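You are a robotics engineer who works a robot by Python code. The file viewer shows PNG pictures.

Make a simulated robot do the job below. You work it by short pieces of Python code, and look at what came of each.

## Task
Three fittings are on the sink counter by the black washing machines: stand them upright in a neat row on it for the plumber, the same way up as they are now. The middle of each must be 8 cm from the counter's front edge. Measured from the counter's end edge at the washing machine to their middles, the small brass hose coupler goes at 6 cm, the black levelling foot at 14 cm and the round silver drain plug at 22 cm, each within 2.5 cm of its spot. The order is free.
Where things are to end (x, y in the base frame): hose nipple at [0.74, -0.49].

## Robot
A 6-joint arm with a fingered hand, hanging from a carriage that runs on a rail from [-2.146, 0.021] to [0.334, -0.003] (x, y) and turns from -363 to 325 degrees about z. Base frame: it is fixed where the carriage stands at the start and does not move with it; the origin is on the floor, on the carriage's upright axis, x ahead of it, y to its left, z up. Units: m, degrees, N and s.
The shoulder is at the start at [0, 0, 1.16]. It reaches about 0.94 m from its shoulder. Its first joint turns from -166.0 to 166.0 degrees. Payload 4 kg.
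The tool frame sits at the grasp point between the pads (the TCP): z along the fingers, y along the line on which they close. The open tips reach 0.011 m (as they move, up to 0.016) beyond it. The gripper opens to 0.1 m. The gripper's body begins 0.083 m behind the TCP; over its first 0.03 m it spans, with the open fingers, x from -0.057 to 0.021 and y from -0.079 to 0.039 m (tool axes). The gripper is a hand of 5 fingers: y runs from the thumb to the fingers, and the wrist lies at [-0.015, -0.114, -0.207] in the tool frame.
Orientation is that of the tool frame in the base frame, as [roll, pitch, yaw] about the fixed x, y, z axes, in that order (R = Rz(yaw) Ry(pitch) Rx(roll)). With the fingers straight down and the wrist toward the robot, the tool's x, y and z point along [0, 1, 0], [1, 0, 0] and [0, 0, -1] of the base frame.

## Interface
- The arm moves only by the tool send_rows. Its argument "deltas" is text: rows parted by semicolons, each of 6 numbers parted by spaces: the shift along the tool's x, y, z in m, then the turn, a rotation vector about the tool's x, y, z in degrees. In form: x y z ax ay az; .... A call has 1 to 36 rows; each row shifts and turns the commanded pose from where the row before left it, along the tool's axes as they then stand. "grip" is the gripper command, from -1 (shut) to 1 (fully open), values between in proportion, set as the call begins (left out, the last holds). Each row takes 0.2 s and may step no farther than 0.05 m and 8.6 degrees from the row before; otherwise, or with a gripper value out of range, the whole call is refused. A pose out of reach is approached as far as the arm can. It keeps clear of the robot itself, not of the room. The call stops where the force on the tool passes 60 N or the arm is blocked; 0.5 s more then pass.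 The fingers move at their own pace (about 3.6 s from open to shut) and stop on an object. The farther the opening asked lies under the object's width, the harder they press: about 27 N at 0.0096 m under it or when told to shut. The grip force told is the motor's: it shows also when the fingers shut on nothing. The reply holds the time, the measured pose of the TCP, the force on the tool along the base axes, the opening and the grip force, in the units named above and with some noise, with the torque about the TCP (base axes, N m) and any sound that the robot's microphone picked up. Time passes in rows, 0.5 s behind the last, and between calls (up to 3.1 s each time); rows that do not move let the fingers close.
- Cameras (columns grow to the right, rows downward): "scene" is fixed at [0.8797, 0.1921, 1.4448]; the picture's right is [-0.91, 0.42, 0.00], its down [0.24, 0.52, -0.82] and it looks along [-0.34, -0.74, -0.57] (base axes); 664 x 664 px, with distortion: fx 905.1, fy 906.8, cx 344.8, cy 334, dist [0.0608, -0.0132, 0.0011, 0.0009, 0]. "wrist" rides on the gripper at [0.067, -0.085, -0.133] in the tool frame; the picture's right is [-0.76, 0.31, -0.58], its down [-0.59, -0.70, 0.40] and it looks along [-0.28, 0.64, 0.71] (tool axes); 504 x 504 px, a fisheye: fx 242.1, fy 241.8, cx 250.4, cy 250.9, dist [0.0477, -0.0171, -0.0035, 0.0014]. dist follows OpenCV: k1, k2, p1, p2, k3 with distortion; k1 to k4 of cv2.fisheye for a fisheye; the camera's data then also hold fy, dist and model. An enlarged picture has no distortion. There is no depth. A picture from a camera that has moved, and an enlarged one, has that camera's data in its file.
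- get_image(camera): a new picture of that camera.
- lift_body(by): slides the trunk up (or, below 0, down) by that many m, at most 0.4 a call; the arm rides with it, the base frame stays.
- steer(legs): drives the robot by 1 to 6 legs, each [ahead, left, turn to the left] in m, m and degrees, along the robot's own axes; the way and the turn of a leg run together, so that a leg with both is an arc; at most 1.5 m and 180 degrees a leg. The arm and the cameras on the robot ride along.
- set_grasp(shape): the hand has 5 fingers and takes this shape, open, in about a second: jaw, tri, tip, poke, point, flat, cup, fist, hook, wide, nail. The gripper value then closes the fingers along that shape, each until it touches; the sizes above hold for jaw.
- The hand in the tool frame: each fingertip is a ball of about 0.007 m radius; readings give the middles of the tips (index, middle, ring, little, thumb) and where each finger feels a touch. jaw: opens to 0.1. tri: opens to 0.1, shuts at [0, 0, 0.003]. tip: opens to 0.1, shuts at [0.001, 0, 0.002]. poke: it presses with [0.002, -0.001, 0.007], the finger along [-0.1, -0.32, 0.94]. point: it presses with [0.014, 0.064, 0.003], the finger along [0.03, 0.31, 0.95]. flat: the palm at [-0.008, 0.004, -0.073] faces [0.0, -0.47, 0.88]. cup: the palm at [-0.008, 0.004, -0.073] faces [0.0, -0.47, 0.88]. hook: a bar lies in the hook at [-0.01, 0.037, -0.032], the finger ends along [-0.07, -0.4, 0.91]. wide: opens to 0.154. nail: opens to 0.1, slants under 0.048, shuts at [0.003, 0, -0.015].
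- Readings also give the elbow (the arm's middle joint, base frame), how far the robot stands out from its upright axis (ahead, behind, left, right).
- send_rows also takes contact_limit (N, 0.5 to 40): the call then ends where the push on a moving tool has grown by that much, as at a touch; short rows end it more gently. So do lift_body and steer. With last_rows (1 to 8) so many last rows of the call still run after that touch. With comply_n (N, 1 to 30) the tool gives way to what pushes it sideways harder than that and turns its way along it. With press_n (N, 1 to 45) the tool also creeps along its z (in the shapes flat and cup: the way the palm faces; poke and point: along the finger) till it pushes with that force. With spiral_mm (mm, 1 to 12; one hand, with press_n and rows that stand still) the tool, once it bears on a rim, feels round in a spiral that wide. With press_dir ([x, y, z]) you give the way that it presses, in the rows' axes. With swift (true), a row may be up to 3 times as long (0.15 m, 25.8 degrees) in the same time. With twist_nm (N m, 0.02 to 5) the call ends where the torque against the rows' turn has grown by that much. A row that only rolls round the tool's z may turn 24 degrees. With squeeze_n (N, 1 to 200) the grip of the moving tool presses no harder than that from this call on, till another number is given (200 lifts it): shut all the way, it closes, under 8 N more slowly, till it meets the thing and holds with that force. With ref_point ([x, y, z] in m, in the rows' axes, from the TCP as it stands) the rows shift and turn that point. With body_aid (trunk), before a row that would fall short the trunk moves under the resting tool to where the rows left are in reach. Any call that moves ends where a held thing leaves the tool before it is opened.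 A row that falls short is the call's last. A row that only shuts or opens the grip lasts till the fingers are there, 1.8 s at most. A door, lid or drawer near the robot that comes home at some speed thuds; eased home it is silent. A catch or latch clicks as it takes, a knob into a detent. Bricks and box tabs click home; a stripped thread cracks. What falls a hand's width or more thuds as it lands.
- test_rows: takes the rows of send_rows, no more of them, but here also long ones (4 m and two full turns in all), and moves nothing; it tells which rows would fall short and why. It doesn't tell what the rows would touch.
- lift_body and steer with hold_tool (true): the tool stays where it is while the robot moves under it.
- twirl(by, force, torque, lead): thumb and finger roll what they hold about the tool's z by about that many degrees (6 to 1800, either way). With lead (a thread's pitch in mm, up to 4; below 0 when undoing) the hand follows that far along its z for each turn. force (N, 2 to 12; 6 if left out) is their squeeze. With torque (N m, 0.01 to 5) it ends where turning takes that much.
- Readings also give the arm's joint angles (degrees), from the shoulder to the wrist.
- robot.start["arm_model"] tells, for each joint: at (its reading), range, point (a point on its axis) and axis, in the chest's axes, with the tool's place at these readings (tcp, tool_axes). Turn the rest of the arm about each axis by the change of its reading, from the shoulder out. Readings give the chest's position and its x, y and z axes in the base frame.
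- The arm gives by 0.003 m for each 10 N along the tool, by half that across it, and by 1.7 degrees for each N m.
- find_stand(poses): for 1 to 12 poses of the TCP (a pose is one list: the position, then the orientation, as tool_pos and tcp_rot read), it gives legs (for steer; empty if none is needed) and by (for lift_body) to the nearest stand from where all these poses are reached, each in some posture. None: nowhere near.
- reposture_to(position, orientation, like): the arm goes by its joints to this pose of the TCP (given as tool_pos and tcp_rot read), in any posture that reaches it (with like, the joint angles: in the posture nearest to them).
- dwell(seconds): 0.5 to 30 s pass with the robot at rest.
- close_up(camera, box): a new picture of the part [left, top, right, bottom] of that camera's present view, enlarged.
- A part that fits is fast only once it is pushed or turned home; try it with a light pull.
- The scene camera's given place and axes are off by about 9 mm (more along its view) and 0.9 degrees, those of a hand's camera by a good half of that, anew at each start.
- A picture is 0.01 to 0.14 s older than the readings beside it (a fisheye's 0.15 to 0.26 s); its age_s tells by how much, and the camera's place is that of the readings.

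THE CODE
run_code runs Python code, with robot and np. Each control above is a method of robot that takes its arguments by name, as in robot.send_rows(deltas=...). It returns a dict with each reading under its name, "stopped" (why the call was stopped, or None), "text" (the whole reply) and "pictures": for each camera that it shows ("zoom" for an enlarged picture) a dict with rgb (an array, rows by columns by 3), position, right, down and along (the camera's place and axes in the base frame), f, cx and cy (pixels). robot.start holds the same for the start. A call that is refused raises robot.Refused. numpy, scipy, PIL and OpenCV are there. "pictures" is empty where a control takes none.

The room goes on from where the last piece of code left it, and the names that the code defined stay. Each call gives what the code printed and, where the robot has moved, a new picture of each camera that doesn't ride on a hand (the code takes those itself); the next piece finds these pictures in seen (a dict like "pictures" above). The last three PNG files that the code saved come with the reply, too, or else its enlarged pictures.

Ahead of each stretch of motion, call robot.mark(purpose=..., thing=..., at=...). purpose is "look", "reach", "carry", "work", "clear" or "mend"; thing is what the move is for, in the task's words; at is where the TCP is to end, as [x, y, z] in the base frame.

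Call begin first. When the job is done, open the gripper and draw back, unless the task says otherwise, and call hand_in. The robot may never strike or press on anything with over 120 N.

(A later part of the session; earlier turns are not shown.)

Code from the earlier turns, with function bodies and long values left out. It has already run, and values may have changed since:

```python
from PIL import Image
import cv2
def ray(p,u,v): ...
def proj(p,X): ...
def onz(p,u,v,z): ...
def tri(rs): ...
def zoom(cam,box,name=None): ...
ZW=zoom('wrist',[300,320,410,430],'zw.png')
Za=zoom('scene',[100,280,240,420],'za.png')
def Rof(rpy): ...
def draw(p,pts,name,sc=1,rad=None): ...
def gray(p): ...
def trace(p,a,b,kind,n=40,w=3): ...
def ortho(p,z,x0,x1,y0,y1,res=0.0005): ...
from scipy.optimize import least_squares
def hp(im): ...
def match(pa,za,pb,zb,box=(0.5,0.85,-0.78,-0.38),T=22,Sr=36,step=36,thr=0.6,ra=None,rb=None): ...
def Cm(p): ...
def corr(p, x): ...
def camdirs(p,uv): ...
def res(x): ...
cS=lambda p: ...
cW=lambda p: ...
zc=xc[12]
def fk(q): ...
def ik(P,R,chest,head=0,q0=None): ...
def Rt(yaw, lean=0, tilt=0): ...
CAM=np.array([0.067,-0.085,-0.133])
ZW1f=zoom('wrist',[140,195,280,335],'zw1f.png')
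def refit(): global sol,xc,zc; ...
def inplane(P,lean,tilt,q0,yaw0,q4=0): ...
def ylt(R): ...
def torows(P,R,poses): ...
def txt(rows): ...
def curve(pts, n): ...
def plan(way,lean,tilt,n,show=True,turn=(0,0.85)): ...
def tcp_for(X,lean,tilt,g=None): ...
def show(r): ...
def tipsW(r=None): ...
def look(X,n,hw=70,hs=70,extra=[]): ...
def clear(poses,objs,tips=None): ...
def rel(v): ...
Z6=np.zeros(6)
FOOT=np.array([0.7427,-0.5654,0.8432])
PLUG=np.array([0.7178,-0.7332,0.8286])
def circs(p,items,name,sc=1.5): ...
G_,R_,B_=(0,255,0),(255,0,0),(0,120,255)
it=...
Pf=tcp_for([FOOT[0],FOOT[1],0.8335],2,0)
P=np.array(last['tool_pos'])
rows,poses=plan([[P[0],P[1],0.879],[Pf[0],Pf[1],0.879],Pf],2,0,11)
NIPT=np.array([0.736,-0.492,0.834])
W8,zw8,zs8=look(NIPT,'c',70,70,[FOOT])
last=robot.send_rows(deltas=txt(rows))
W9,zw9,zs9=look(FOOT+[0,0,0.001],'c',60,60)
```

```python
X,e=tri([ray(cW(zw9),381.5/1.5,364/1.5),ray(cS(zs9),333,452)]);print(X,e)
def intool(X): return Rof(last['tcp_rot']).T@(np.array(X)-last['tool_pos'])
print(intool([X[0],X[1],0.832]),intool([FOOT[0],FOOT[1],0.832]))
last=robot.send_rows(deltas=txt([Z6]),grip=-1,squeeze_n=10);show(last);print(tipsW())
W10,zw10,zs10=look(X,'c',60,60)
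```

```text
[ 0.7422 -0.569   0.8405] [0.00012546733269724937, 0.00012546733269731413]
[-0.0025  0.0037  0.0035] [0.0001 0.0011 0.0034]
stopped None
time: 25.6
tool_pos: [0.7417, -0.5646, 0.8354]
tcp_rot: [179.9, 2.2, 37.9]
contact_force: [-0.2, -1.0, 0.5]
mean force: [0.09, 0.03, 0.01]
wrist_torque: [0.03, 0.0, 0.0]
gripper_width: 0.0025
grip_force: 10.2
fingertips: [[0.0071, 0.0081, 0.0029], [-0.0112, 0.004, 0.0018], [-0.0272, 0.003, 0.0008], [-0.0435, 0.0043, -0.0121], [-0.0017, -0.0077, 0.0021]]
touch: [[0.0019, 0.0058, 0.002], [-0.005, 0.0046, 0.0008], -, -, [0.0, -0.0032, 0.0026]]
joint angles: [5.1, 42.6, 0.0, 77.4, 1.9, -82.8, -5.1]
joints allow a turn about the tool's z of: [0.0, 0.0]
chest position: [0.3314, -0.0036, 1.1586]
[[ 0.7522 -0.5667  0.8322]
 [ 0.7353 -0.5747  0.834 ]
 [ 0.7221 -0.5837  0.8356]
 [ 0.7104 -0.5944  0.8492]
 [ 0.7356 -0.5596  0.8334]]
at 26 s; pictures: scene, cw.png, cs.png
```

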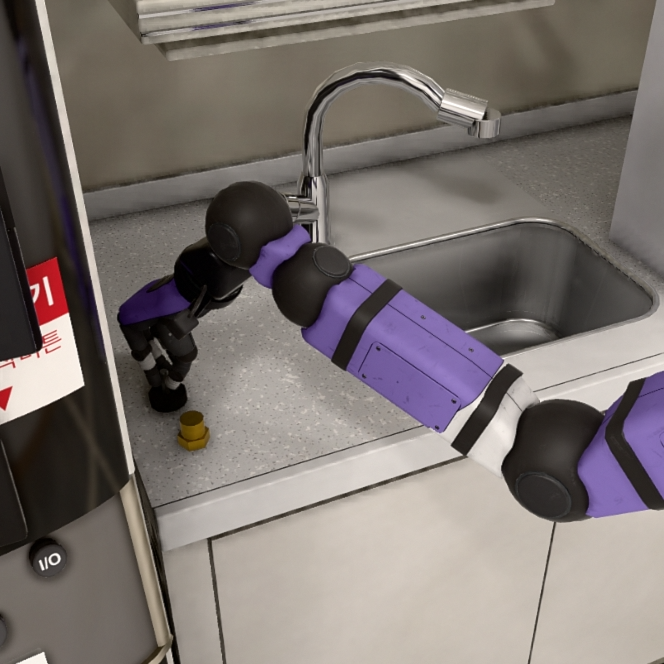

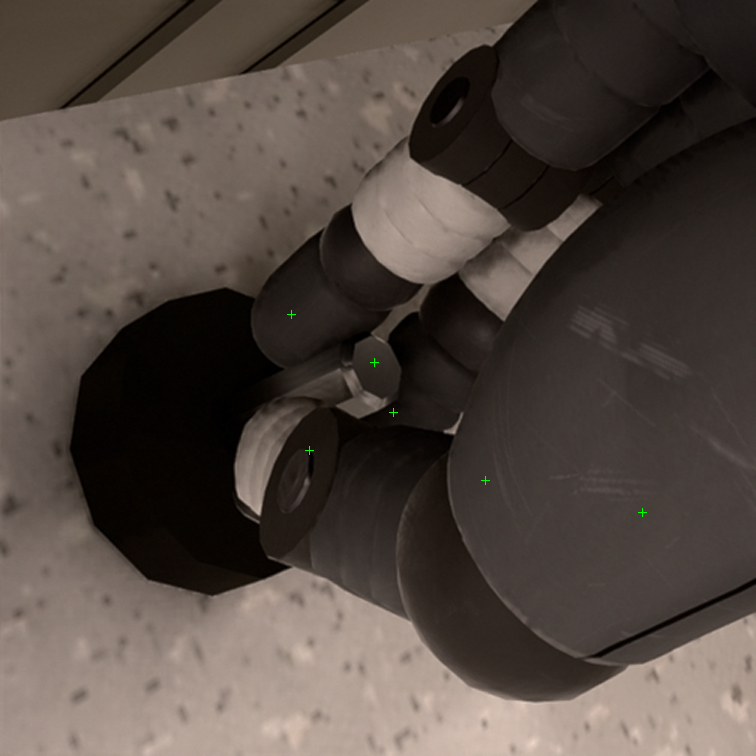

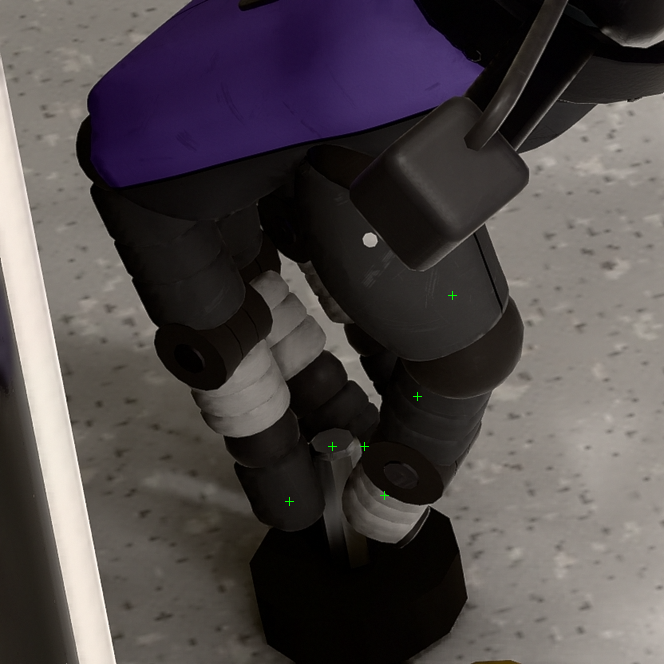

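```python
NIPT=onz(cS(zs8),339,424,0.8332);print('coupler',NIPT,onz(cW(zw8),382/1.5,357/1.5,0.8332))
y,l,t=ylt(Rof(last['tcp_rot']));zg=last['tool_pos'][2]
Pt=tcp_for([0.6552,-0.4895,zg],l,t,np.array([-0.001,0.001,0.0]));print(Pt)
P=np.array(last['tool_pos'])
rows,poses=plan([P+[0,0,0.045],[0.69,-0.54,zg+0.045],Pt+[0,0,0.04],Pt+[0,0,0.008]],l,t,12)
clear(poses,{'nip':(NIPT,0.017,0.835)});clear(poses,{'base-nip':(NIPT,0.017+0.012,0.835-0.008)},[[0,0,0.032]])
tr=robot.test_rows(deltas=txt(rows))['text'];print(tr)
if tr.startswith('every row'):
    robot.mark(purpose='carry',thing='black levelling foot',at=Pt.round(4).tolist())
    last=robot.send_rows(deltas=txt(rows));show(last);print(tipsW())
    W11,zw11,zs11=look([0.6552,-0.4895,0.83],'c',70,70)
```

```text
coupler [ 0.7348 -0.4936  0.8332] [ 0.7351 -0.4942  0.8332]
[ 0.6554 -0.4881  0.8354]
[ 0.7417 -0.5646  0.8402] -52.0 [  5.  43.   0.  78.   2. -84.  -5.] 0.0
[ 0.7417 -0.5646  0.85  ] -52.0 [  5.  44.   0.  78.   2. -85.  -5.] 0.0
[ 0.7411 -0.5643  0.8643] -52.0 [  5.  44.   0.  79.   1. -87.  -5.] 0.0
[ 0.7311 -0.5596  0.8775] -52.3 [  6.  44.   0.  83.   1. -90.  -5.] 0.0
[ 0.7129 -0.5509  0.8804] -53.2 [  7.  42.   0.  88.   1. -92.  -4.] 0.0
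[ 0.6947 -0.5388  0.8799] -54.0 [  7.  39.   0.  93.   0. -95.  -4.] 0.0
[ 0.6795 -0.5233  0.8787] -54.5 [  8.  37.   0.  98.   0. -97.  -4.] 0.0
[ 0.6677 -0.5066  0.8768] -54.5 [  8.  34.   0. 103.   0. -99.  -4.] 0.0
[ 0.6585 -0.4927  0.8705] -54.6 [   8.   31.    0.  106.    0. -100.   -4.] 0.0
[ 0.6554 -0.4881  0.858 ] -54.6 [  8.  29.   0. 107.   0. -99.  -4.] 0.0
[ 0.6554 -0.4881  0.8482] -54.6 [  8.  28.   0. 106.   0. -98.  -4.] 0.0
[ 0.6554 -0.4881  0.8434] -54.6 [  8.  28.   0. 106.   0. -97.  -4.] 0.0
dy -0.01
max 0.021825703171006804 0.8485062875759628
nip [0.041 0.043 0.048 0.052 0.052 0.049 0.048 0.049 0.051 0.048 0.045 0.044]
base-nip [0.035 0.035 0.035 0.034 0.032 0.031 0.032 0.036 0.042 0.043 0.043 0.043]
every row is in reach
fingertips at the last pose, as now bent (base frame): [[0.665, -0.491, 0.842], [0.649, -0.497, 0.843], [0.635, -0.505, 0.845], [0.623, -0.515, 0.858], [0.65, -0.482, 0.842]]
stopped None
time: 28.4
tool_pos: [0.6557, -0.4874, 0.8436]
tcp_rot: [179.8, 2.2, 35.7]
contact_force: [-0.2, -0.4, -0.1]
wrist_torque: [0.01, 0.0, 0.02]
gripper_width: 0.0004
grip_force: 10.4
fingertips: [[0.0068, 0.0088, 0.0012], [-0.0112, 0.004, 0.0018], [-0.0269, 0.0017, 0.0003], [-0.0433, 0.0043, -0.0127], [-0.0014, -0.009, 0.0028]]
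touch: [[0.0029, 0.005, 0.0017], [-0.005, 0.0028, 0.0019], -, -, [0.0004, -0.0026, 0.0032]]
joint angles: [7.9, 28.1, 0.0, 106.1, -0.8, -97.1, -2.9]
joints allow a turn about the tool's z of: [0.0, 0.0]
chest position: [0.3313, -0.0035, 1.1586]
[[ 0.6663 -0.4906  0.8422]
 [ 0.6489 -0.4972  0.8422]
 [ 0.6349 -0.5045  0.8443]
 [ 0.6234 -0.5158  0.858 ]
 [ 0.6492 -0.481   0.8408]]
at 28 s; pictures: scene, cw.png, cs.png
```

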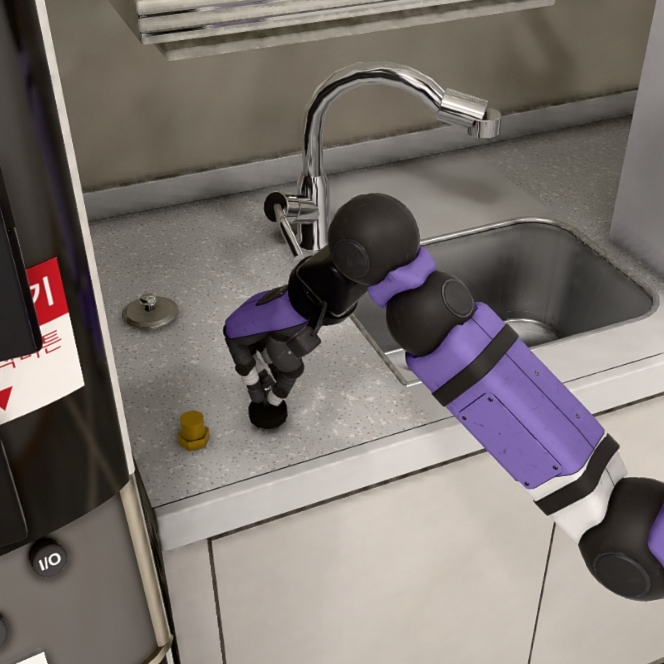

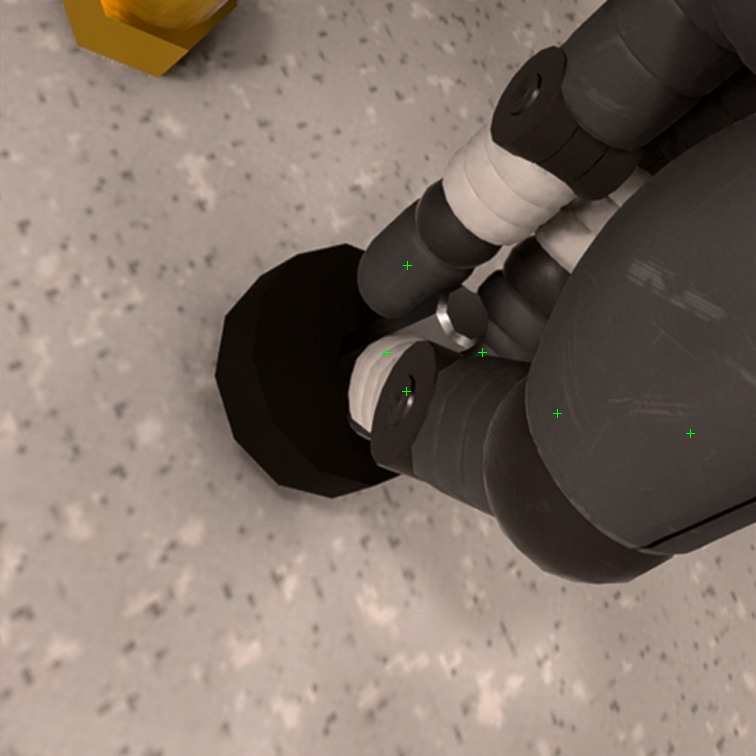

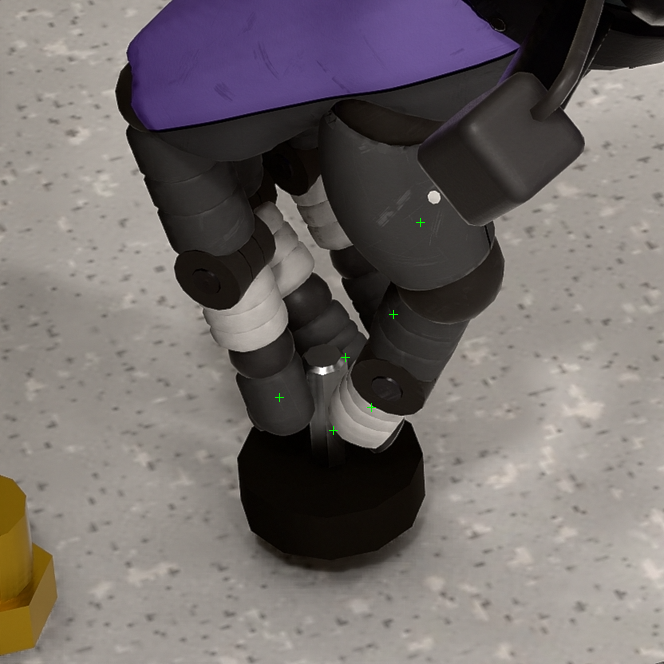

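```python
print(onz(cS(zs11),323,356,0.8432+0.0082),onz(cW(zw11),466/1.5,316/1.5,0.8432+0.0082))
rows=[rel(v) for v in ([0,-0.002,-0.004],[0,-0.0005,-0.003],[0,0,-0.0015],[0,0,-0.001],[0,0,-0.001])]
last=robot.send_rows(deltas=txt(rows),contact_limit=3);show(last);print(tipsW())
W12,zw12,zs12=look([0.6552,-0.4895,0.83],'c',70,70)
```

```text
[ 0.6566 -0.489   0.8514] [ 0.6555 -0.4887  0.8514]
stopped None
time: 29.7
tool_pos: [0.6566, -0.4901, 0.8348]
tcp_rot: [179.8, 2.2, 35.7]
contact_force: [-0.2, 1.2, 1.5]
wrist_torque: [0.0, 0.01, -0.03]
gripper_width: 0.0003
grip_force: 9.7
fingertips: [[0.0066, 0.0074, 0.0023], [-0.0112, 0.004, 0.0018], [-0.0269, 0.0017, 0.0003], [-0.0433, 0.0043, -0.0127], [-0.0014, -0.009, 0.0028]]
touch: [[0.0031, 0.0049, 0.0023], [-0.0055, 0.0036, 0.0023], -, -, [0.0006, -0.0025, 0.003]]
joint angles: [8.1, 27.6, 0.0, 105.0, -0.2, -95.4, -3.6]
joints allow a turn about the tool's z of: [0.0, 0.0]
chest position: [0.3314, -0.0037, 1.1586]
[[ 0.6662 -0.4923  0.8323]
 [ 0.6498 -0.4999  0.8334]
 [ 0.6358 -0.5072  0.8355]
 [ 0.6243 -0.5185  0.8492]
 [ 0.6501 -0.4837  0.832 ]]
at 30 s; pictures: scene, cw.png, cs.png
```

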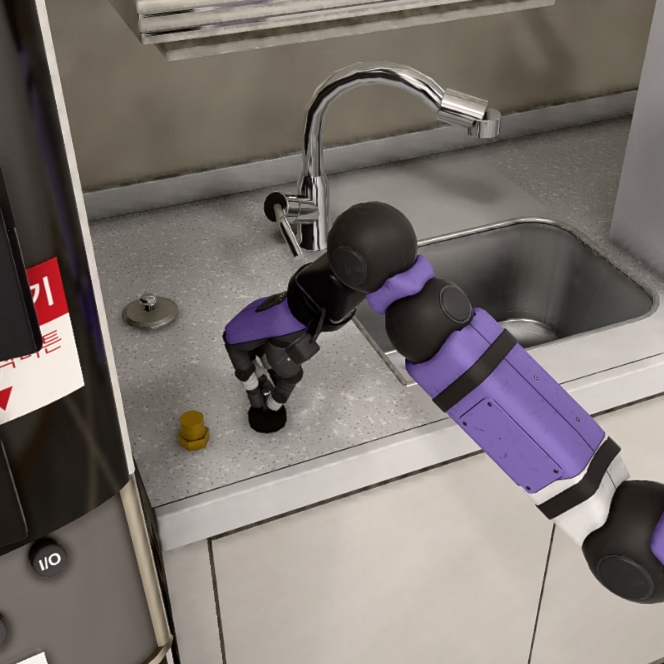

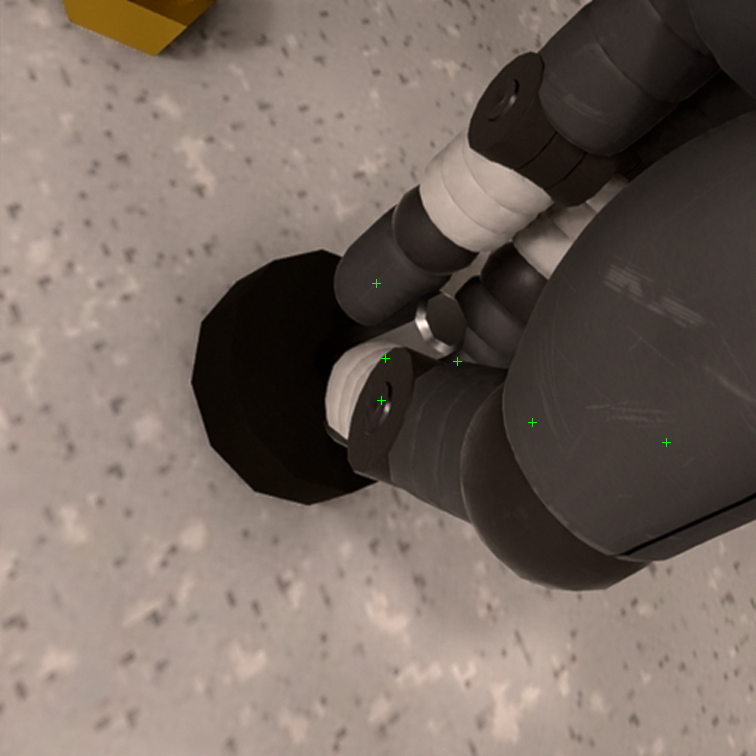

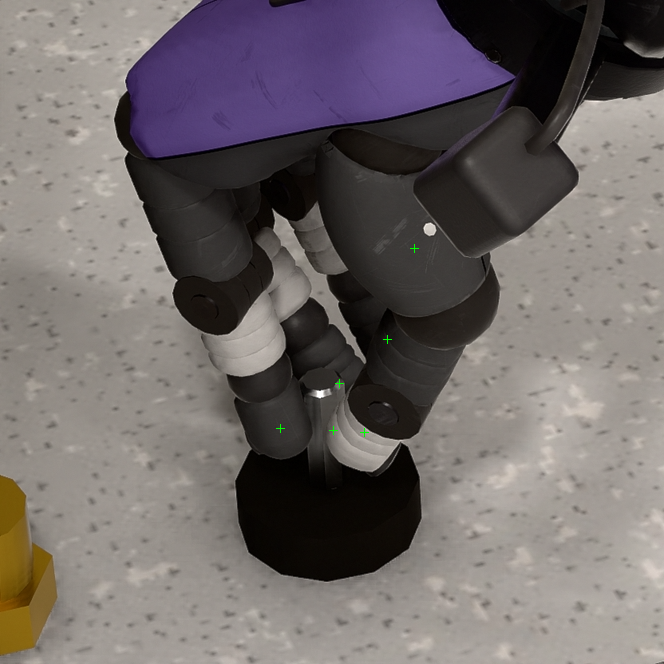

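```python
robot.mark(purpose='clear',thing='black levelling foot',at=[round(v,4) for v in last['tool_pos']])
last=robot.send_rows(deltas=txt([Z6]),grip=-0.48);show(last);print(tipsW())
GT=np.array([-0.0015,0,0.003])
for l in (0,4,8,12):
    for t in (5,7,9,11):
        Pp=tcp_for([PLUG[0],PLUG[1],0.8245],l,t);q,y,e=inplane(Pp,l,t,[10,60,0,30,0,-50,0],-55);q2,y2,e2=inplane(Pp+[0,0,.03],l,t,[10,60,0,30,0,-50,0],-55);print(l,t,q.round(0),round(y),round(e,1),q2[3].round())
W12,zw12,zs12=look([0.6565,-0.491,0.8432],'c',70,70)
```

```text
stopped None
time: 31.2
tool_pos: [0.6564, -0.4894, 0.8334]
tcp_rot: [179.8, 2.2, 35.7]
contact_force: [0.5, -0.3, 0.4]
mean force: [-0.13, 0.32, 0.78]
wrist_torque: [0.02, -0.01, 0.01]
gripper_width: 0.0275
grip_force: 0.0
fingertips: [[0.0065, 0.0194, 0.0032], [-0.0112, 0.02, 0.0038], [-0.0281, 0.0207, 0.0003], [-0.0433, 0.0216, -0.0105], [0.0, -0.0207, 0.0025]]
joint angles: [8.1, 27.5, 0.0, 105.0, -0.2, -95.3, -3.6]
joints allow a turn about the tool's z of: [0.0, 0.0]
chest position: [0.3314, -0.0036, 1.1586]
[[ 0.6729 -0.5014  0.83  ]
 [ 0.6589 -0.5123  0.8301]
 [ 0.6457 -0.5226  0.8343]
 [ 0.6342 -0.5319  0.8456]
 [ 0.6442 -0.4727  0.8308]]
0 5 [ 14.  73.   0.  12.   0. -43.   0.] -63 2.7 20.0
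0 7 [ 14.  68.   0.  22.   0. -46.  -0.] -63 0.0 29.0
0 9 [ 14.  64.   0.  29.   0. -48.  -0.] -63 0.0 35.0
0 11 [ 14.  61.   0.  34.   0. -48.  -0.] -63 0.0 39.0
4 5 [ 13.  73.   0.  12.   0. -43.  -6.] -58 2.9 19.0
4 7 [ 13.  69.   0.  21.   0. -45.  -6.] -58 0.0 29.0
4 9 [ 13.  64.   0.  29.   0. -47.  -5.] -58 0.0 35.0
4 11 [ 13.  61.   0.  34.   0. -48.  -5.] -59 0.0 39.0
8 5 [ 13.  73.   0.  12.   0. -42. -12.] -53 2.2 22.0
8 7 [ 13.  68.   0.  23.   0. -46. -11.] -53 0.0 30.0
8 9 [ 13.  64.   0.  30.   0. -47. -11.] -54 0.0 35.0
8 11 [ 13.  61.   0.  35.   0. -47. -11.] -54 0.0 39.0
12 5 [ 13.  73.   0.  12.   0. -42. -18.] -48 0.6 25.0
12 7 [ 13.  66.   0.  26.   0. -47. -17.] -49 0.0 32.0
12 9 [ 13.  63.   0.  32.   0. -47. -16.] -49 0.0 37.0
12 11 [ 13.  60.   0.  36.   0. -47. -16.] -50 0.0 41.0
at 31 s; pictures: scene, cw.png, cs.png
```

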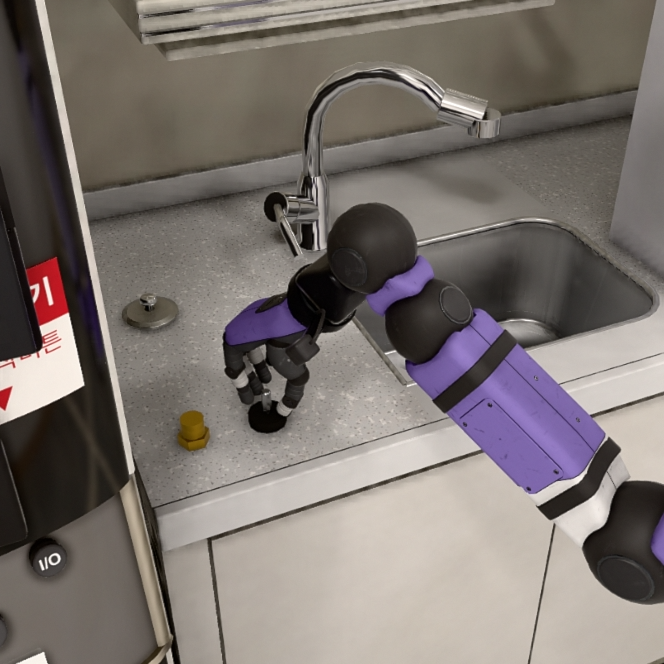

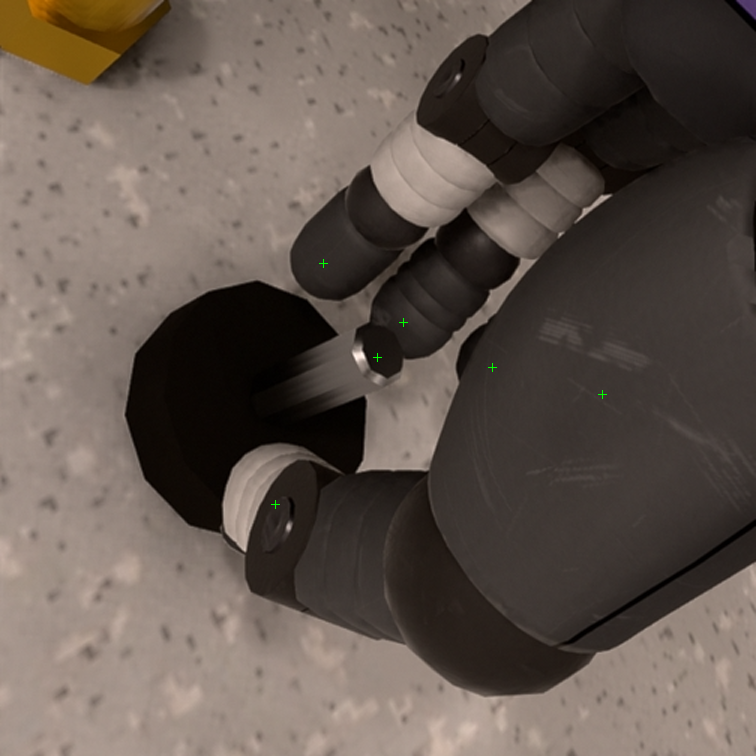

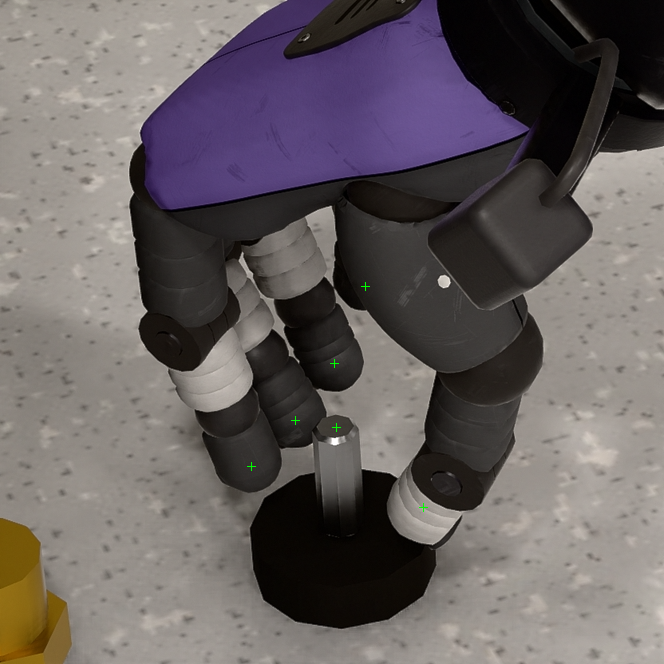

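```python
FOOTT=np.array([0.6565,-0.491,0.8432])
Pp=tcp_for([PLUG[0],PLUG[1],0.8245],1,7);print(Pp)
P=np.array(last['tool_pos'])
rows,poses=plan([P+[0,0,0.03],P+[0,0,0.055],Pp+[0,0,0.055],Pp+[0,0,0.02]],1,7,14,turn=(0.1,0.75))
clear(poses,{'nip':(NIPT,0.017,0.835),'fs':(FOOTT,0.005,0.845),'knob':(PLUG,0.01,0.83)})
tr=robot.test_rows(deltas=txt(rows+[np.r_[poses[-1][1].T@[0,0,-0.023],0,0,0]]))['text'];print(tr)
if tr.startswith('every row'):
    robot.mark(purpose='reach',thing='round silver drain plug',at=Pp.round(4).tolist())
    last=robot.send_rows(deltas=txt(rows),grip=-0.26);show(last);print(tipsW())
    W13,zw13,zs13=look(PLUG,'c',60,60)
```

```text
[ 0.719  -0.7321  0.8275]
[ 0.6564 -0.4894  0.8402] -54.6 [  8.  28.   0. 106.  -0. -96.  -3.] 0.0
[ 0.6564 -0.4894  0.8536] -54.6 [  8.  29.   0. 106.  -0. -98.  -3.] 0.0
[ 0.6564 -0.4894  0.8731] -54.7 [   8.   31.    0.  107.   -0. -101.   -3.] 0.0
[ 0.6613 -0.5084  0.8834] -55.5 [  9.  34.   0. 104.  -0. -99.  -3.] 0.0
[ 0.6685 -0.5365  0.8855] -56.6 [  9.  36.   0.  99.  -0. -96.  -3.] 0.0
[ 0.6765 -0.5674  0.886 ] -57.7 [ 10.  40.   0.  92.  -0. -91.  -2.] 0.0
[ 0.6849 -0.5999  0.8857] -58.7 [ 11.  43.   0.  84.  -0. -86.  -2.] 0.0
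[ 0.6933 -0.6323  0.8847] -59.7 [ 12.  47.   0.  76.  -0. -80.  -2.] 0.0
[ 0.7012 -0.6632  0.8831] -60.5 [ 12.  51.   0.  67.  -0. -74.  -2.] 0.0
[ 0.7084 -0.6912  0.8804] -61.1 [ 13.  56.   0.  56.  -0. -68.  -1.] 0.0
[ 0.7145 -0.7149  0.8761] -61.5 [ 13.  61.   0.  44.  -0. -62.  -1.] 0.0
[ 0.7188 -0.7315  0.8675] -61.8 [ 14.  67.   0.  31.  -0. -54.  -1.] 0.0
[ 0.719  -0.7321  0.8543] -61.8 [ 14.  67.   0.  28.  -0. -52.  -1.] 0.0
[ 0.719  -0.7321  0.8475] -61.8 [ 14.  67.   0.  27.  -0. -50.  -1.] 0.0
dy 0.34
max 0.03349941426116563 1.5205584403406975
nip [0.037 0.04  0.049 0.057 0.067 0.079 0.094 0.115 0.14  0.163 0.184 0.198
 0.198 0.197]
fs [0.006 0.007 0.021 0.027 0.036 0.058 0.087 0.119 0.149 0.177 0.2   0.217
 0.217 0.217]
knob [0.201 0.203 0.207 0.192 0.167 0.138 0.108 0.081 0.057 0.042 0.037 0.026
 0.014 0.008]
every row is in reach
fingertips at the last pose, as now bent (base frame): [[0.731, -0.748, 0.824], [0.716, -0.756, 0.824], [0.701, -0.765, 0.828], [0.688, -0.771, 0.839], [0.707, -0.715, 0.819]]
stopped None
time: 34.4
tool_pos: [0.7159, -0.7346, 0.8478]
tcp_rot: [173.1, 1.1, 27.9]
contact_force: [0.2, 0.1, 0.3]
wrist_torque: [0.02, -0.01, 0.02]
gripper_width: 0.038
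grip_force: 0.0
fingertips: [[0.0064, 0.0249, 0.0031], [-0.0115, 0.0259, 0.0035], [-0.0277, 0.0254, 0.0004], [-0.0435, 0.0276, -0.0113], [0.0005, -0.0267, 0.004]]
joint angles: [13.7, 67.8, 0.0, 26.3, -0.1, -50.2, -1.5]
joints allow a turn about the tool's z of: [10.0, -10.0]
chest position: [0.3314, -0.0037, 1.1586]
[[ 0.7333 -0.7538  0.8476]
 [ 0.718  -0.7631  0.8477]
 [ 0.7033 -0.7699  0.851 ]
 [ 0.6899 -0.7778  0.8632]
 [ 0.704  -0.7114  0.8406]]
at 34 s; pictures: scene, cw.png, cs.png
```

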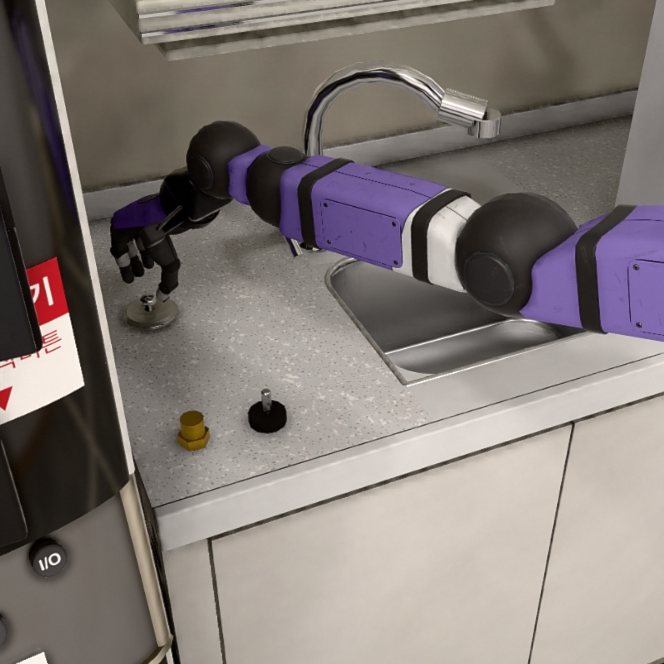

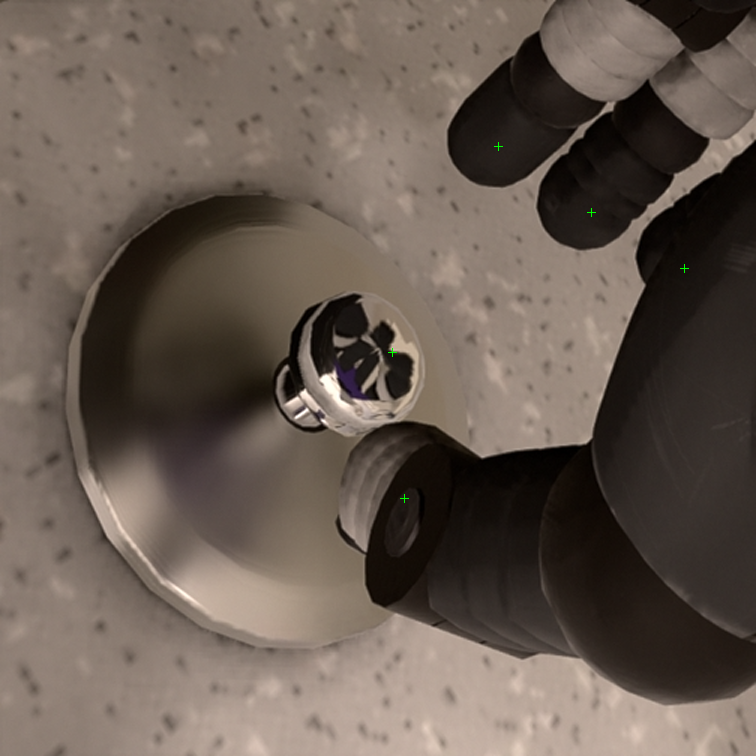

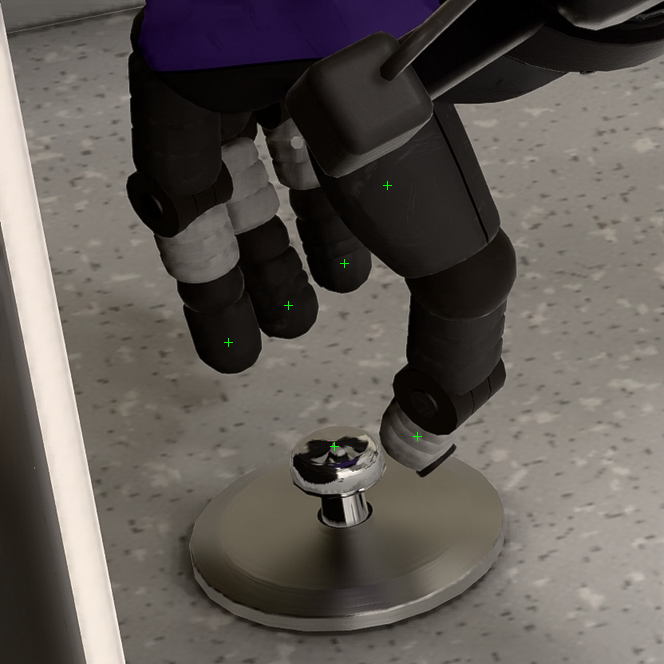

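```python
print(onz(cW(zw13),377/1.5,352/1.5,0.829),onz(cS(zs13),335,447,0.829),tri([ray(cW(zw13),377/1.5,352/1.5),ray(cS(zs13),335,447)]))
rim=np.array([(66,395),(78,310),(105,262),(160,210),(240,193),(78,478),(115,552),(170,610),(240,644),(305,648)])/1.5
for z in (0.804,0.806):
    Q=np.array([onz(cW(zw13),*q,z) for q in rim])[:,:2]
    s=least_squares(lambda v:np.linalg.norm(Q-v[:2],axis=1)-v[2],[0.718,-0.733,0.034]);print(z,s.x,s.fun.std())
c=np.r_[s.x[:2],0]
circs(cW(zw13),[(c,0.034,0.805,G_),(c,0.005,0.812,R_),(c,0.01,0.8215,B_),(c,0.01,0.8275,G_)],'o1.png',2)
```

```text
[ 0.7189 -0.7306  0.829 ] [ 0.7179 -0.7324  0.829 ] (array([ 0.719 , -0.7277,  0.8321]), [0.0002335161500370827, 0.00023351615003671568])
0.804 [ 0.7192 -0.7316  0.0341] 0.0002869217565335495
0.806 [ 0.7193 -0.7301  0.0337] 0.0002835567907977546
at 34 s; pictures: o1.png
```

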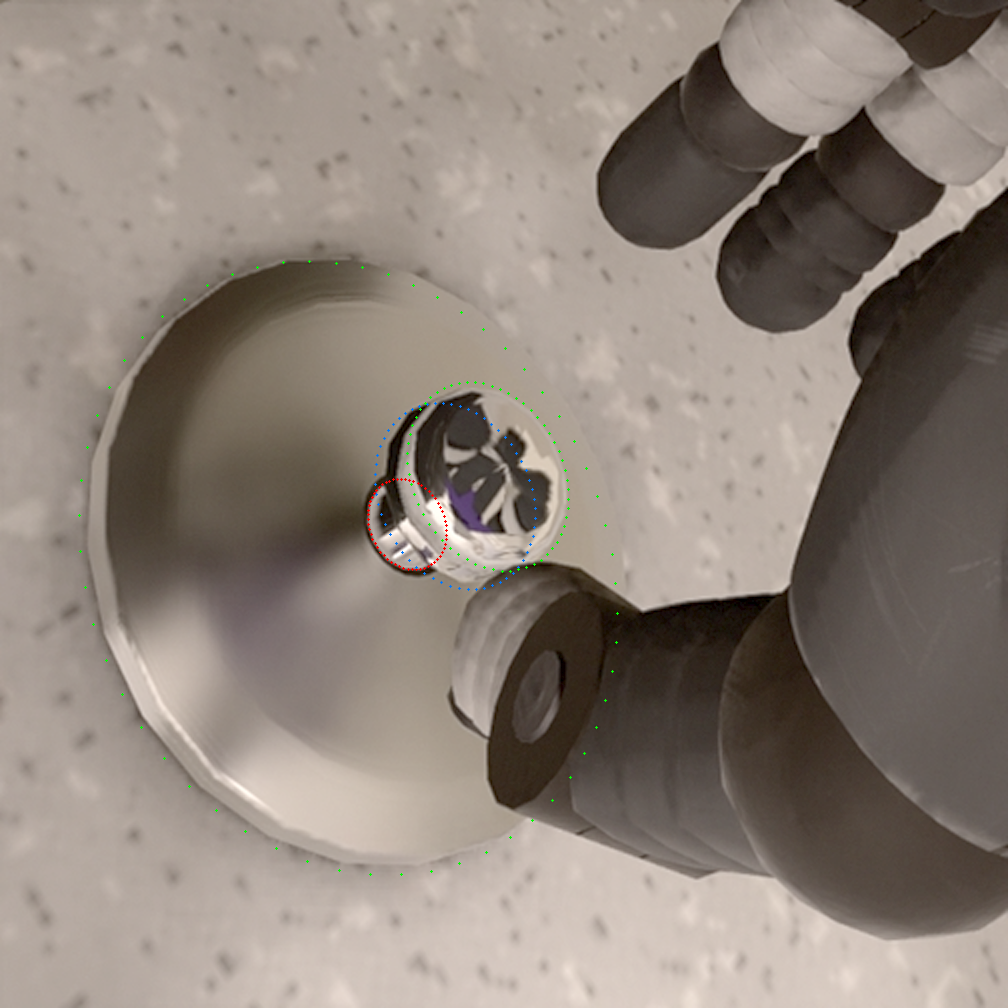

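```python
rows=[rel(v) for v in ([0.002,0.002,-0.004],[0.0015,0.002,-0.007],[0,0,-0.007],[0,0,-0.003])]
last=robot.send_rows(deltas=txt(rows),contact_limit=4);show(last);print(tipsW())
W14,zw14,zs14=look([0.719,-0.731,0.829],'c',60,60)
```

```text
stopped None
time: 35.8
tool_pos: [0.7182, -0.7304, 0.8268]
tcp_rot: [173.0, 1.1, 27.9]
contact_force: [-0.7, -0.1, -0.3]
wrist_torque: [-0.01, -0.02, 0.01]
gripper_width: 0.038
grip_force: 0.2
fingertips: [[0.0064, 0.0249, 0.0031], [-0.0115, 0.0259, 0.0035], [-0.0277, 0.0254, 0.0004], [-0.0435, 0.0276, -0.0113], [0.0005, -0.0267, 0.004]]
joint angles: [13.4, 67.9, 0.0, 22.4, 0.3, -46.3, -1.5]
joints allow a turn about the tool's z of: [10.0, 0.0]
chest position: [0.3314, -0.0037, 1.1586]
[[ 0.7356 -0.7496  0.8266]
 [ 0.7203 -0.7589  0.8267]
 [ 0.7056 -0.7657  0.83  ]
 [ 0.6922 -0.7736  0.8422]
 [ 0.7063 -0.7072  0.8196]]
at 36 s; pictures: scene, cw.png, cs.png
```

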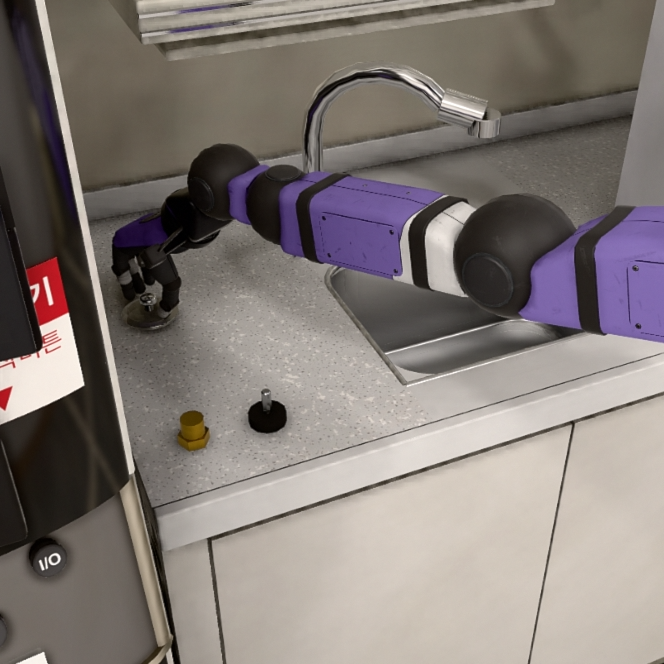

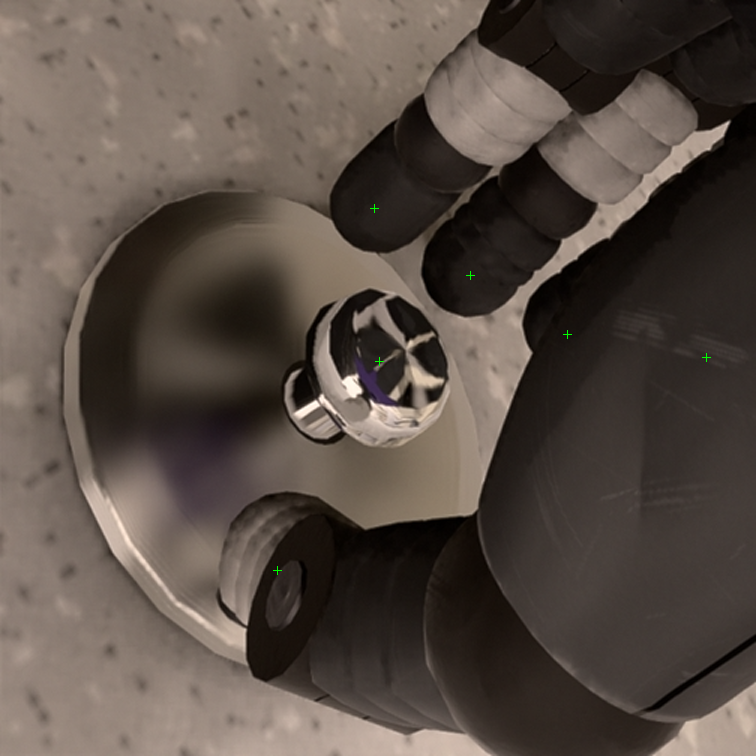

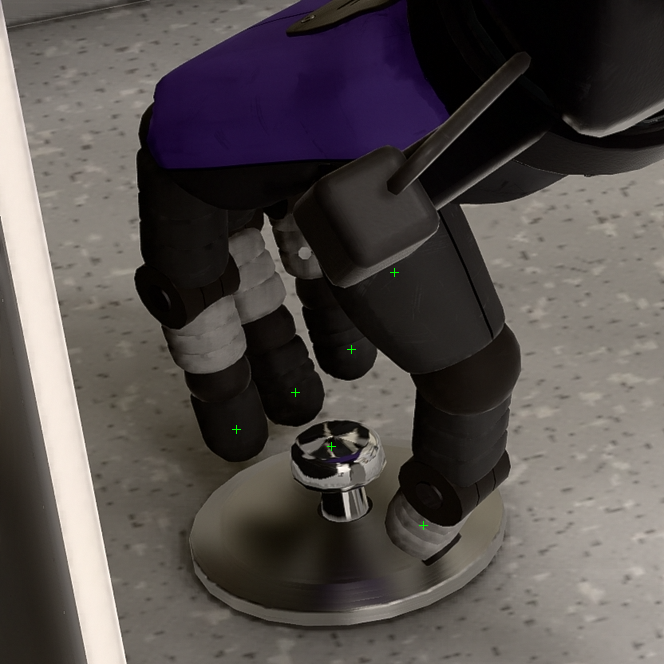

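```python
rim=np.array([(63,385),(72,312),(103,250),(155,207),(225,190),(73,470),(105,550),(160,615),(225,660)])/1.5
for z in (0.802,0.804,0.806,0.808):
    Q=np.array([onz(cW(zw14),*q,z) for q in rim])[:,:2]
    s=least_squares(lambda v:np.linalg.norm(Q-v[:2],axis=1)-v[2],[0.718,-0.733,0.034]);print(z,s.x,s.fun.std(),intool([s.x[0],s.x[1],z+0.0215]))
X,e=tri([ray(cW(zw14),409/1.5,350/1.5),ray(cS(zs14),335,441)]);print(X,e,intool(X-[0,0,0.0045]))
print(onz(cW(zw14),409/1.5,350/1.5,0.83),onz(cS(zs14),335,441,0.83), zw14['position']-(np.array(last['tool_pos'])+Rof(last['tcp_rot'])@CAM))
```

```text
0.802 [ 0.7174 -0.7378  0.036 ] 0.00029282813617305896 [-0.0041  0.0057  0.0041]
0.804 [ 0.7176 -0.7359  0.0355] 0.0002889423041659476 [-0.0031  0.0044  0.0019]
0.806 [ 0.7177 -0.7341  0.035 ] 0.0002850564721514927 [-0.0022  0.0031 -0.0003]
0.808 [ 0.7179 -0.7323  0.0346] 0.000281170640140599 [-0.0012  0.0018 -0.0025]
[ 0.7163 -0.7452  0.8211] [0.0006085431194644801, 0.0006085431194645407] [-0.0084  0.0108  0.0118]
[ 0.7177 -0.7357  0.83  ] [ 0.7181 -0.7311  0.83  ] [-0.0003 -0.0018 -0.    ]
at 36 s; pictures: none, as the robot has not moved
```

```python
last=robot.send_rows(deltas=txt([Z6]),grip=-1,squeeze_n=10);show(last);print(tipsW())
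W15,zw15,zs15=look([0.719,-0.731,0.829],'c',60,60)
```

```text
stopped None
time: 38.1
tool_pos: [0.7181, -0.7302, 0.8265]
tcp_rot: [173.1, 1.1, 27.9]
contact_force: [-0.2, -0.6, 0.4]
mean force: [-0.04, -0.04, -0.01]
wrist_torque: [-0.02, 0.01, 0.03]
gripper_width: 0.0151
grip_force: 7.1
fingertips: [[0.006, 0.0133, 0.0035], [-0.0111, 0.0136, 0.0029], [-0.0275, 0.009, -0.0004], [-0.0431, 0.0112, -0.0112], [0.0004, -0.0152, 0.0032]]
touch: [[0.004, 0.009, 0.0035], [-0.0079, 0.0102, 0.0031], -, -, [-0.0005, -0.0095, 0.003]]
joint angles: [13.4, 67.8, 0.0, 22.4, 0.3, -46.3, -1.5]
joints allow a turn about the tool's z of: [10.0, 0.0]
chest position: [0.3314, -0.0036, 1.1586]
[[ 0.7297 -0.7395  0.8245]
 [ 0.7148 -0.7476  0.8255]
 [ 0.698  -0.7509  0.8285]
 [ 0.6848 -0.7589  0.8398]
 [ 0.7115 -0.7171  0.8215]]
at 38 s; pictures: scene, cw.png, cs.png
```

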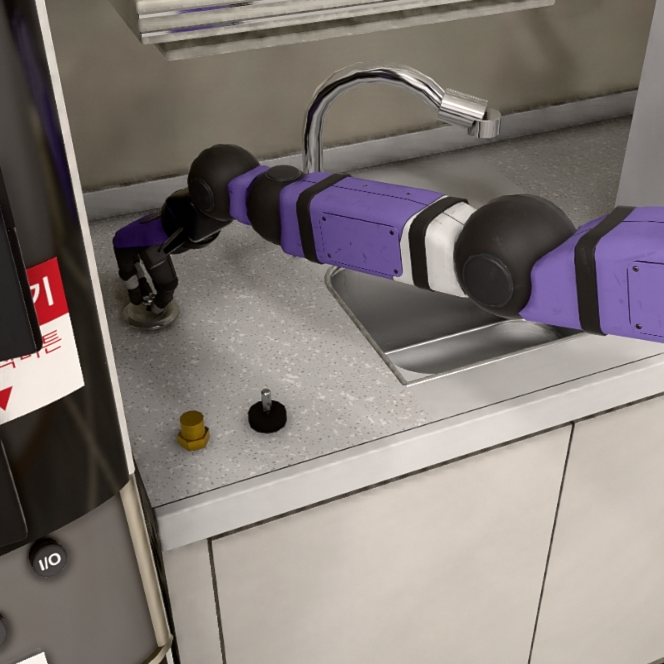

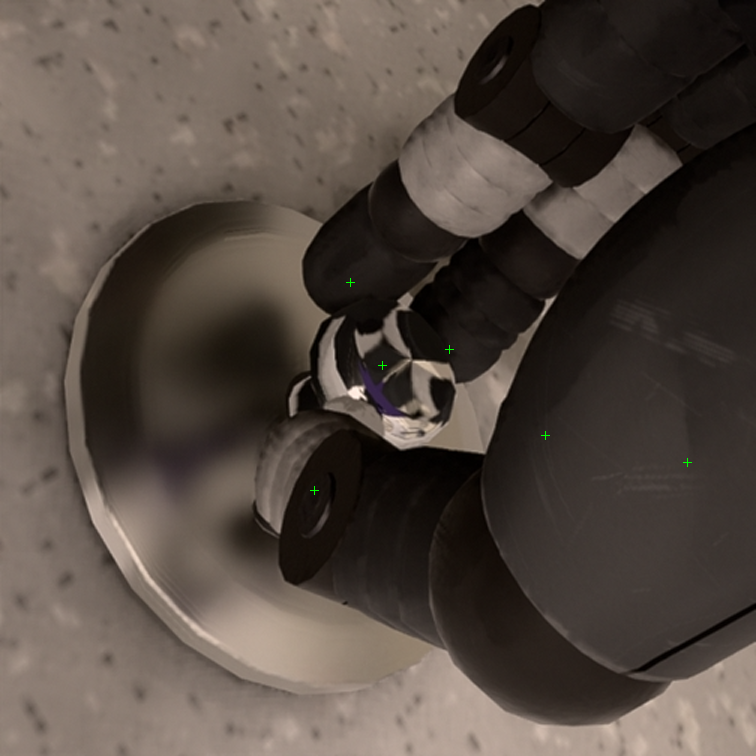

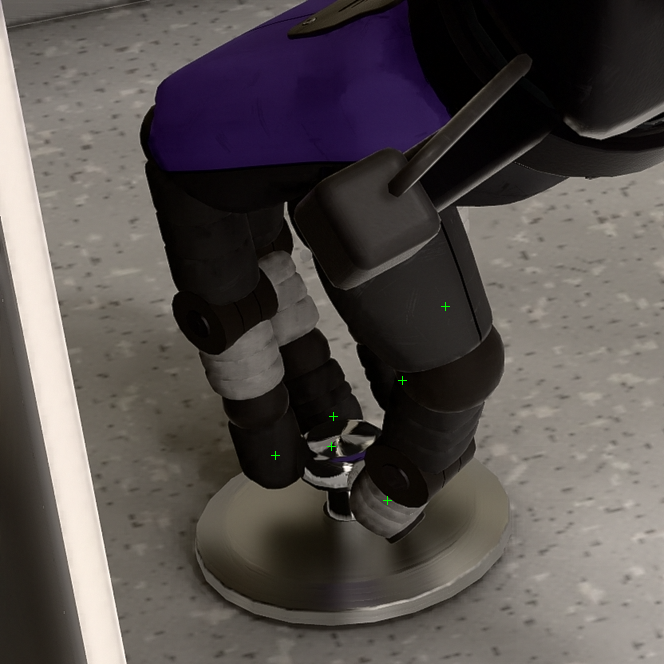

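```python
y,l,t=ylt(Rof(last['tcp_rot']));zg=last['tool_pos'][2]
PLUGT=np.array([0.576,-0.490,0.829])
Pt=tcp_for([PLUGT[0],PLUGT[1],zg],l,t,np.array([-0.002,0.0005,0.0]));print(Pt)
P=np.array(last['tool_pos'])
rows,poses=plan([P+[0,0,0.02],P+[0,0,0.04],[0.625,-0.59,zg+0.04],Pt+[0,0,0.04],Pt+[0,0,0.012]],l,t,16)
clear(poses,{'lever':(np.array([0.5406,-0.69]),0.01,1.0),'fs':(FOOTT,0.005,0.845)});clear(poses,{'disc-foot':(FOOTT,0.02+0.034-0.008,0.9)},[[0,0,0.02]])
tr=robot.test_rows(deltas=txt(rows))['text'];print(tr)
if tr.startswith('every row'):
    robot.mark(purpose='carry',thing='round silver drain plug',at=Pt.round(4).tolist())
    last=robot.send_rows(deltas=txt(rows));show(last);print(tipsW())
    W16,zw16,zs16=look(PLUGT+[0,0,0.012],'c',70,70)
```

```text
[ 0.5776 -0.4887  0.8264]
[ 0.7181 -0.7302  0.8323] -61.9 [ 13.  67.   0.  26.   0. -49.  -2.] 0.0
[ 0.7181 -0.7302  0.8434] -61.9 [ 13.  66.   0.  28.   0. -51.  -2.] 0.0
[ 0.7173 -0.7289  0.859 ] -61.8 [ 13.  66.   0.  33.   0. -54.  -2.] 0.0
[ 0.7063 -0.7124  0.864 ] -62.0 [ 14.  59.   0.  47.   0. -62.  -2.] 0.0
[ 0.6928 -0.6921  0.8658] -62.1 [ 14.  54.   0.  58.   0. -68.  -2.] 0.0
[ 0.6776 -0.6692  0.8665] -62.4 [ 14.  49.   0.  69.   0. -73.  -2.] 0.0
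[ 0.6614 -0.6446  0.8665] -62.6 [ 14.  44.   0.  78.   0. -78.  -2.] 0.0
[ 0.645  -0.6187  0.8665] -62.9 [ 15.  39.   0.  86.   0. -82.  -2.] 0.0
[ 0.6293 -0.5925  0.8665] -63.1 [ 15.  35.   0.  94.   0. -86.  -2.] 0.0
[ 0.615  -0.5667  0.8665] -63.3 [ 15.  32.   0. 101.   0. -89.  -2.] 0.0
[ 0.6026 -0.5422  0.8665] -63.3 [ 15.  28.   0. 107.   0. -92.  -2.] 0.0
[ 0.5923 -0.52    0.8658] -63.3 [ 15.  25.   0. 113.   0. -94.  -2.] 0.0
[ 0.5836 -0.5016  0.863 ] -63.3 [ 15.  23.   0. 117.   0. -95.  -2.] 0.0
[ 0.5778 -0.4892  0.8552] -63.3 [ 15.  20.   0. 119.   0. -95.  -2.] 0.0
[ 0.5776 -0.4887  0.8442] -63.3 [ 15.  19.   0. 118.   0. -93.  -2.] 0.0
[ 0.5776 -0.4887  0.8384] -63.3 [ 15.  18.   0. 118.   0. -93.  -2.] 0.0
dy -0.07
max 0.03058235011367861 0.26543567356754033
lever [0.142 0.142 0.141 0.124 0.105 0.086 0.071 0.065 0.071 0.086 0.105 0.125
 0.143 0.155 0.155 0.155]
fs [0.22  0.22  0.218 0.2   0.178 0.154 0.128 0.104 0.083 0.067 0.06  0.055
 0.054 0.055 0.055 0.055]
disc-foot [0.195 0.195 0.194 0.175 0.153 0.128 0.102 0.076 0.053 0.034 0.021 0.017
 0.019 0.024 0.024 0.024]
every row is in reach
fingertips at the last pose, as now bent (base frame): [[0.591, -0.497, 0.837], [0.576, -0.506, 0.837], [0.558, -0.508, 0.84], [0.545, -0.516, 0.851], [0.573, -0.475, 0.833]]
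stopped None
time: 41.8
tool_pos: [0.5798, -0.4872, 0.838]
tcp_rot: [173.0, 1.0, 26.7]
contact_force: [-0.4, 0.3, 0.9]
wrist_torque: [-0.04, 0.01, -0.05]
gripper_width: 0.0126
grip_force: 7.4
fingertips: [[0.0051, 0.0126, 0.0027], [-0.0107, 0.0137, 0.0034], [-0.0281, 0.0096, 0.0006], [-0.0431, 0.0112, -0.0112], [0.0011, -0.0153, 0.0035]]
touch: [[0.004, 0.0098, 0.0034], [-0.0078, 0.0108, 0.0027], -, -, [-0.0007, -0.0093, 0.0022]]
joint angles: [14.9, 18.4, 0.0, 117.9, 0.6, -92.3, -2.0]
joints allow a turn about the tool's z of: [0.0, 0.0]
chest position: [0.3314, -0.0036, 1.1586]
[[ 0.5901 -0.4964  0.8368]
 [ 0.5765 -0.5045  0.8365]
 [ 0.559  -0.5084  0.8391]
 [ 0.5459 -0.5152  0.8512]
 [ 0.5741 -0.4736  0.8326]]
at 42 s; pictures: scene, cw.png, cs.png
```

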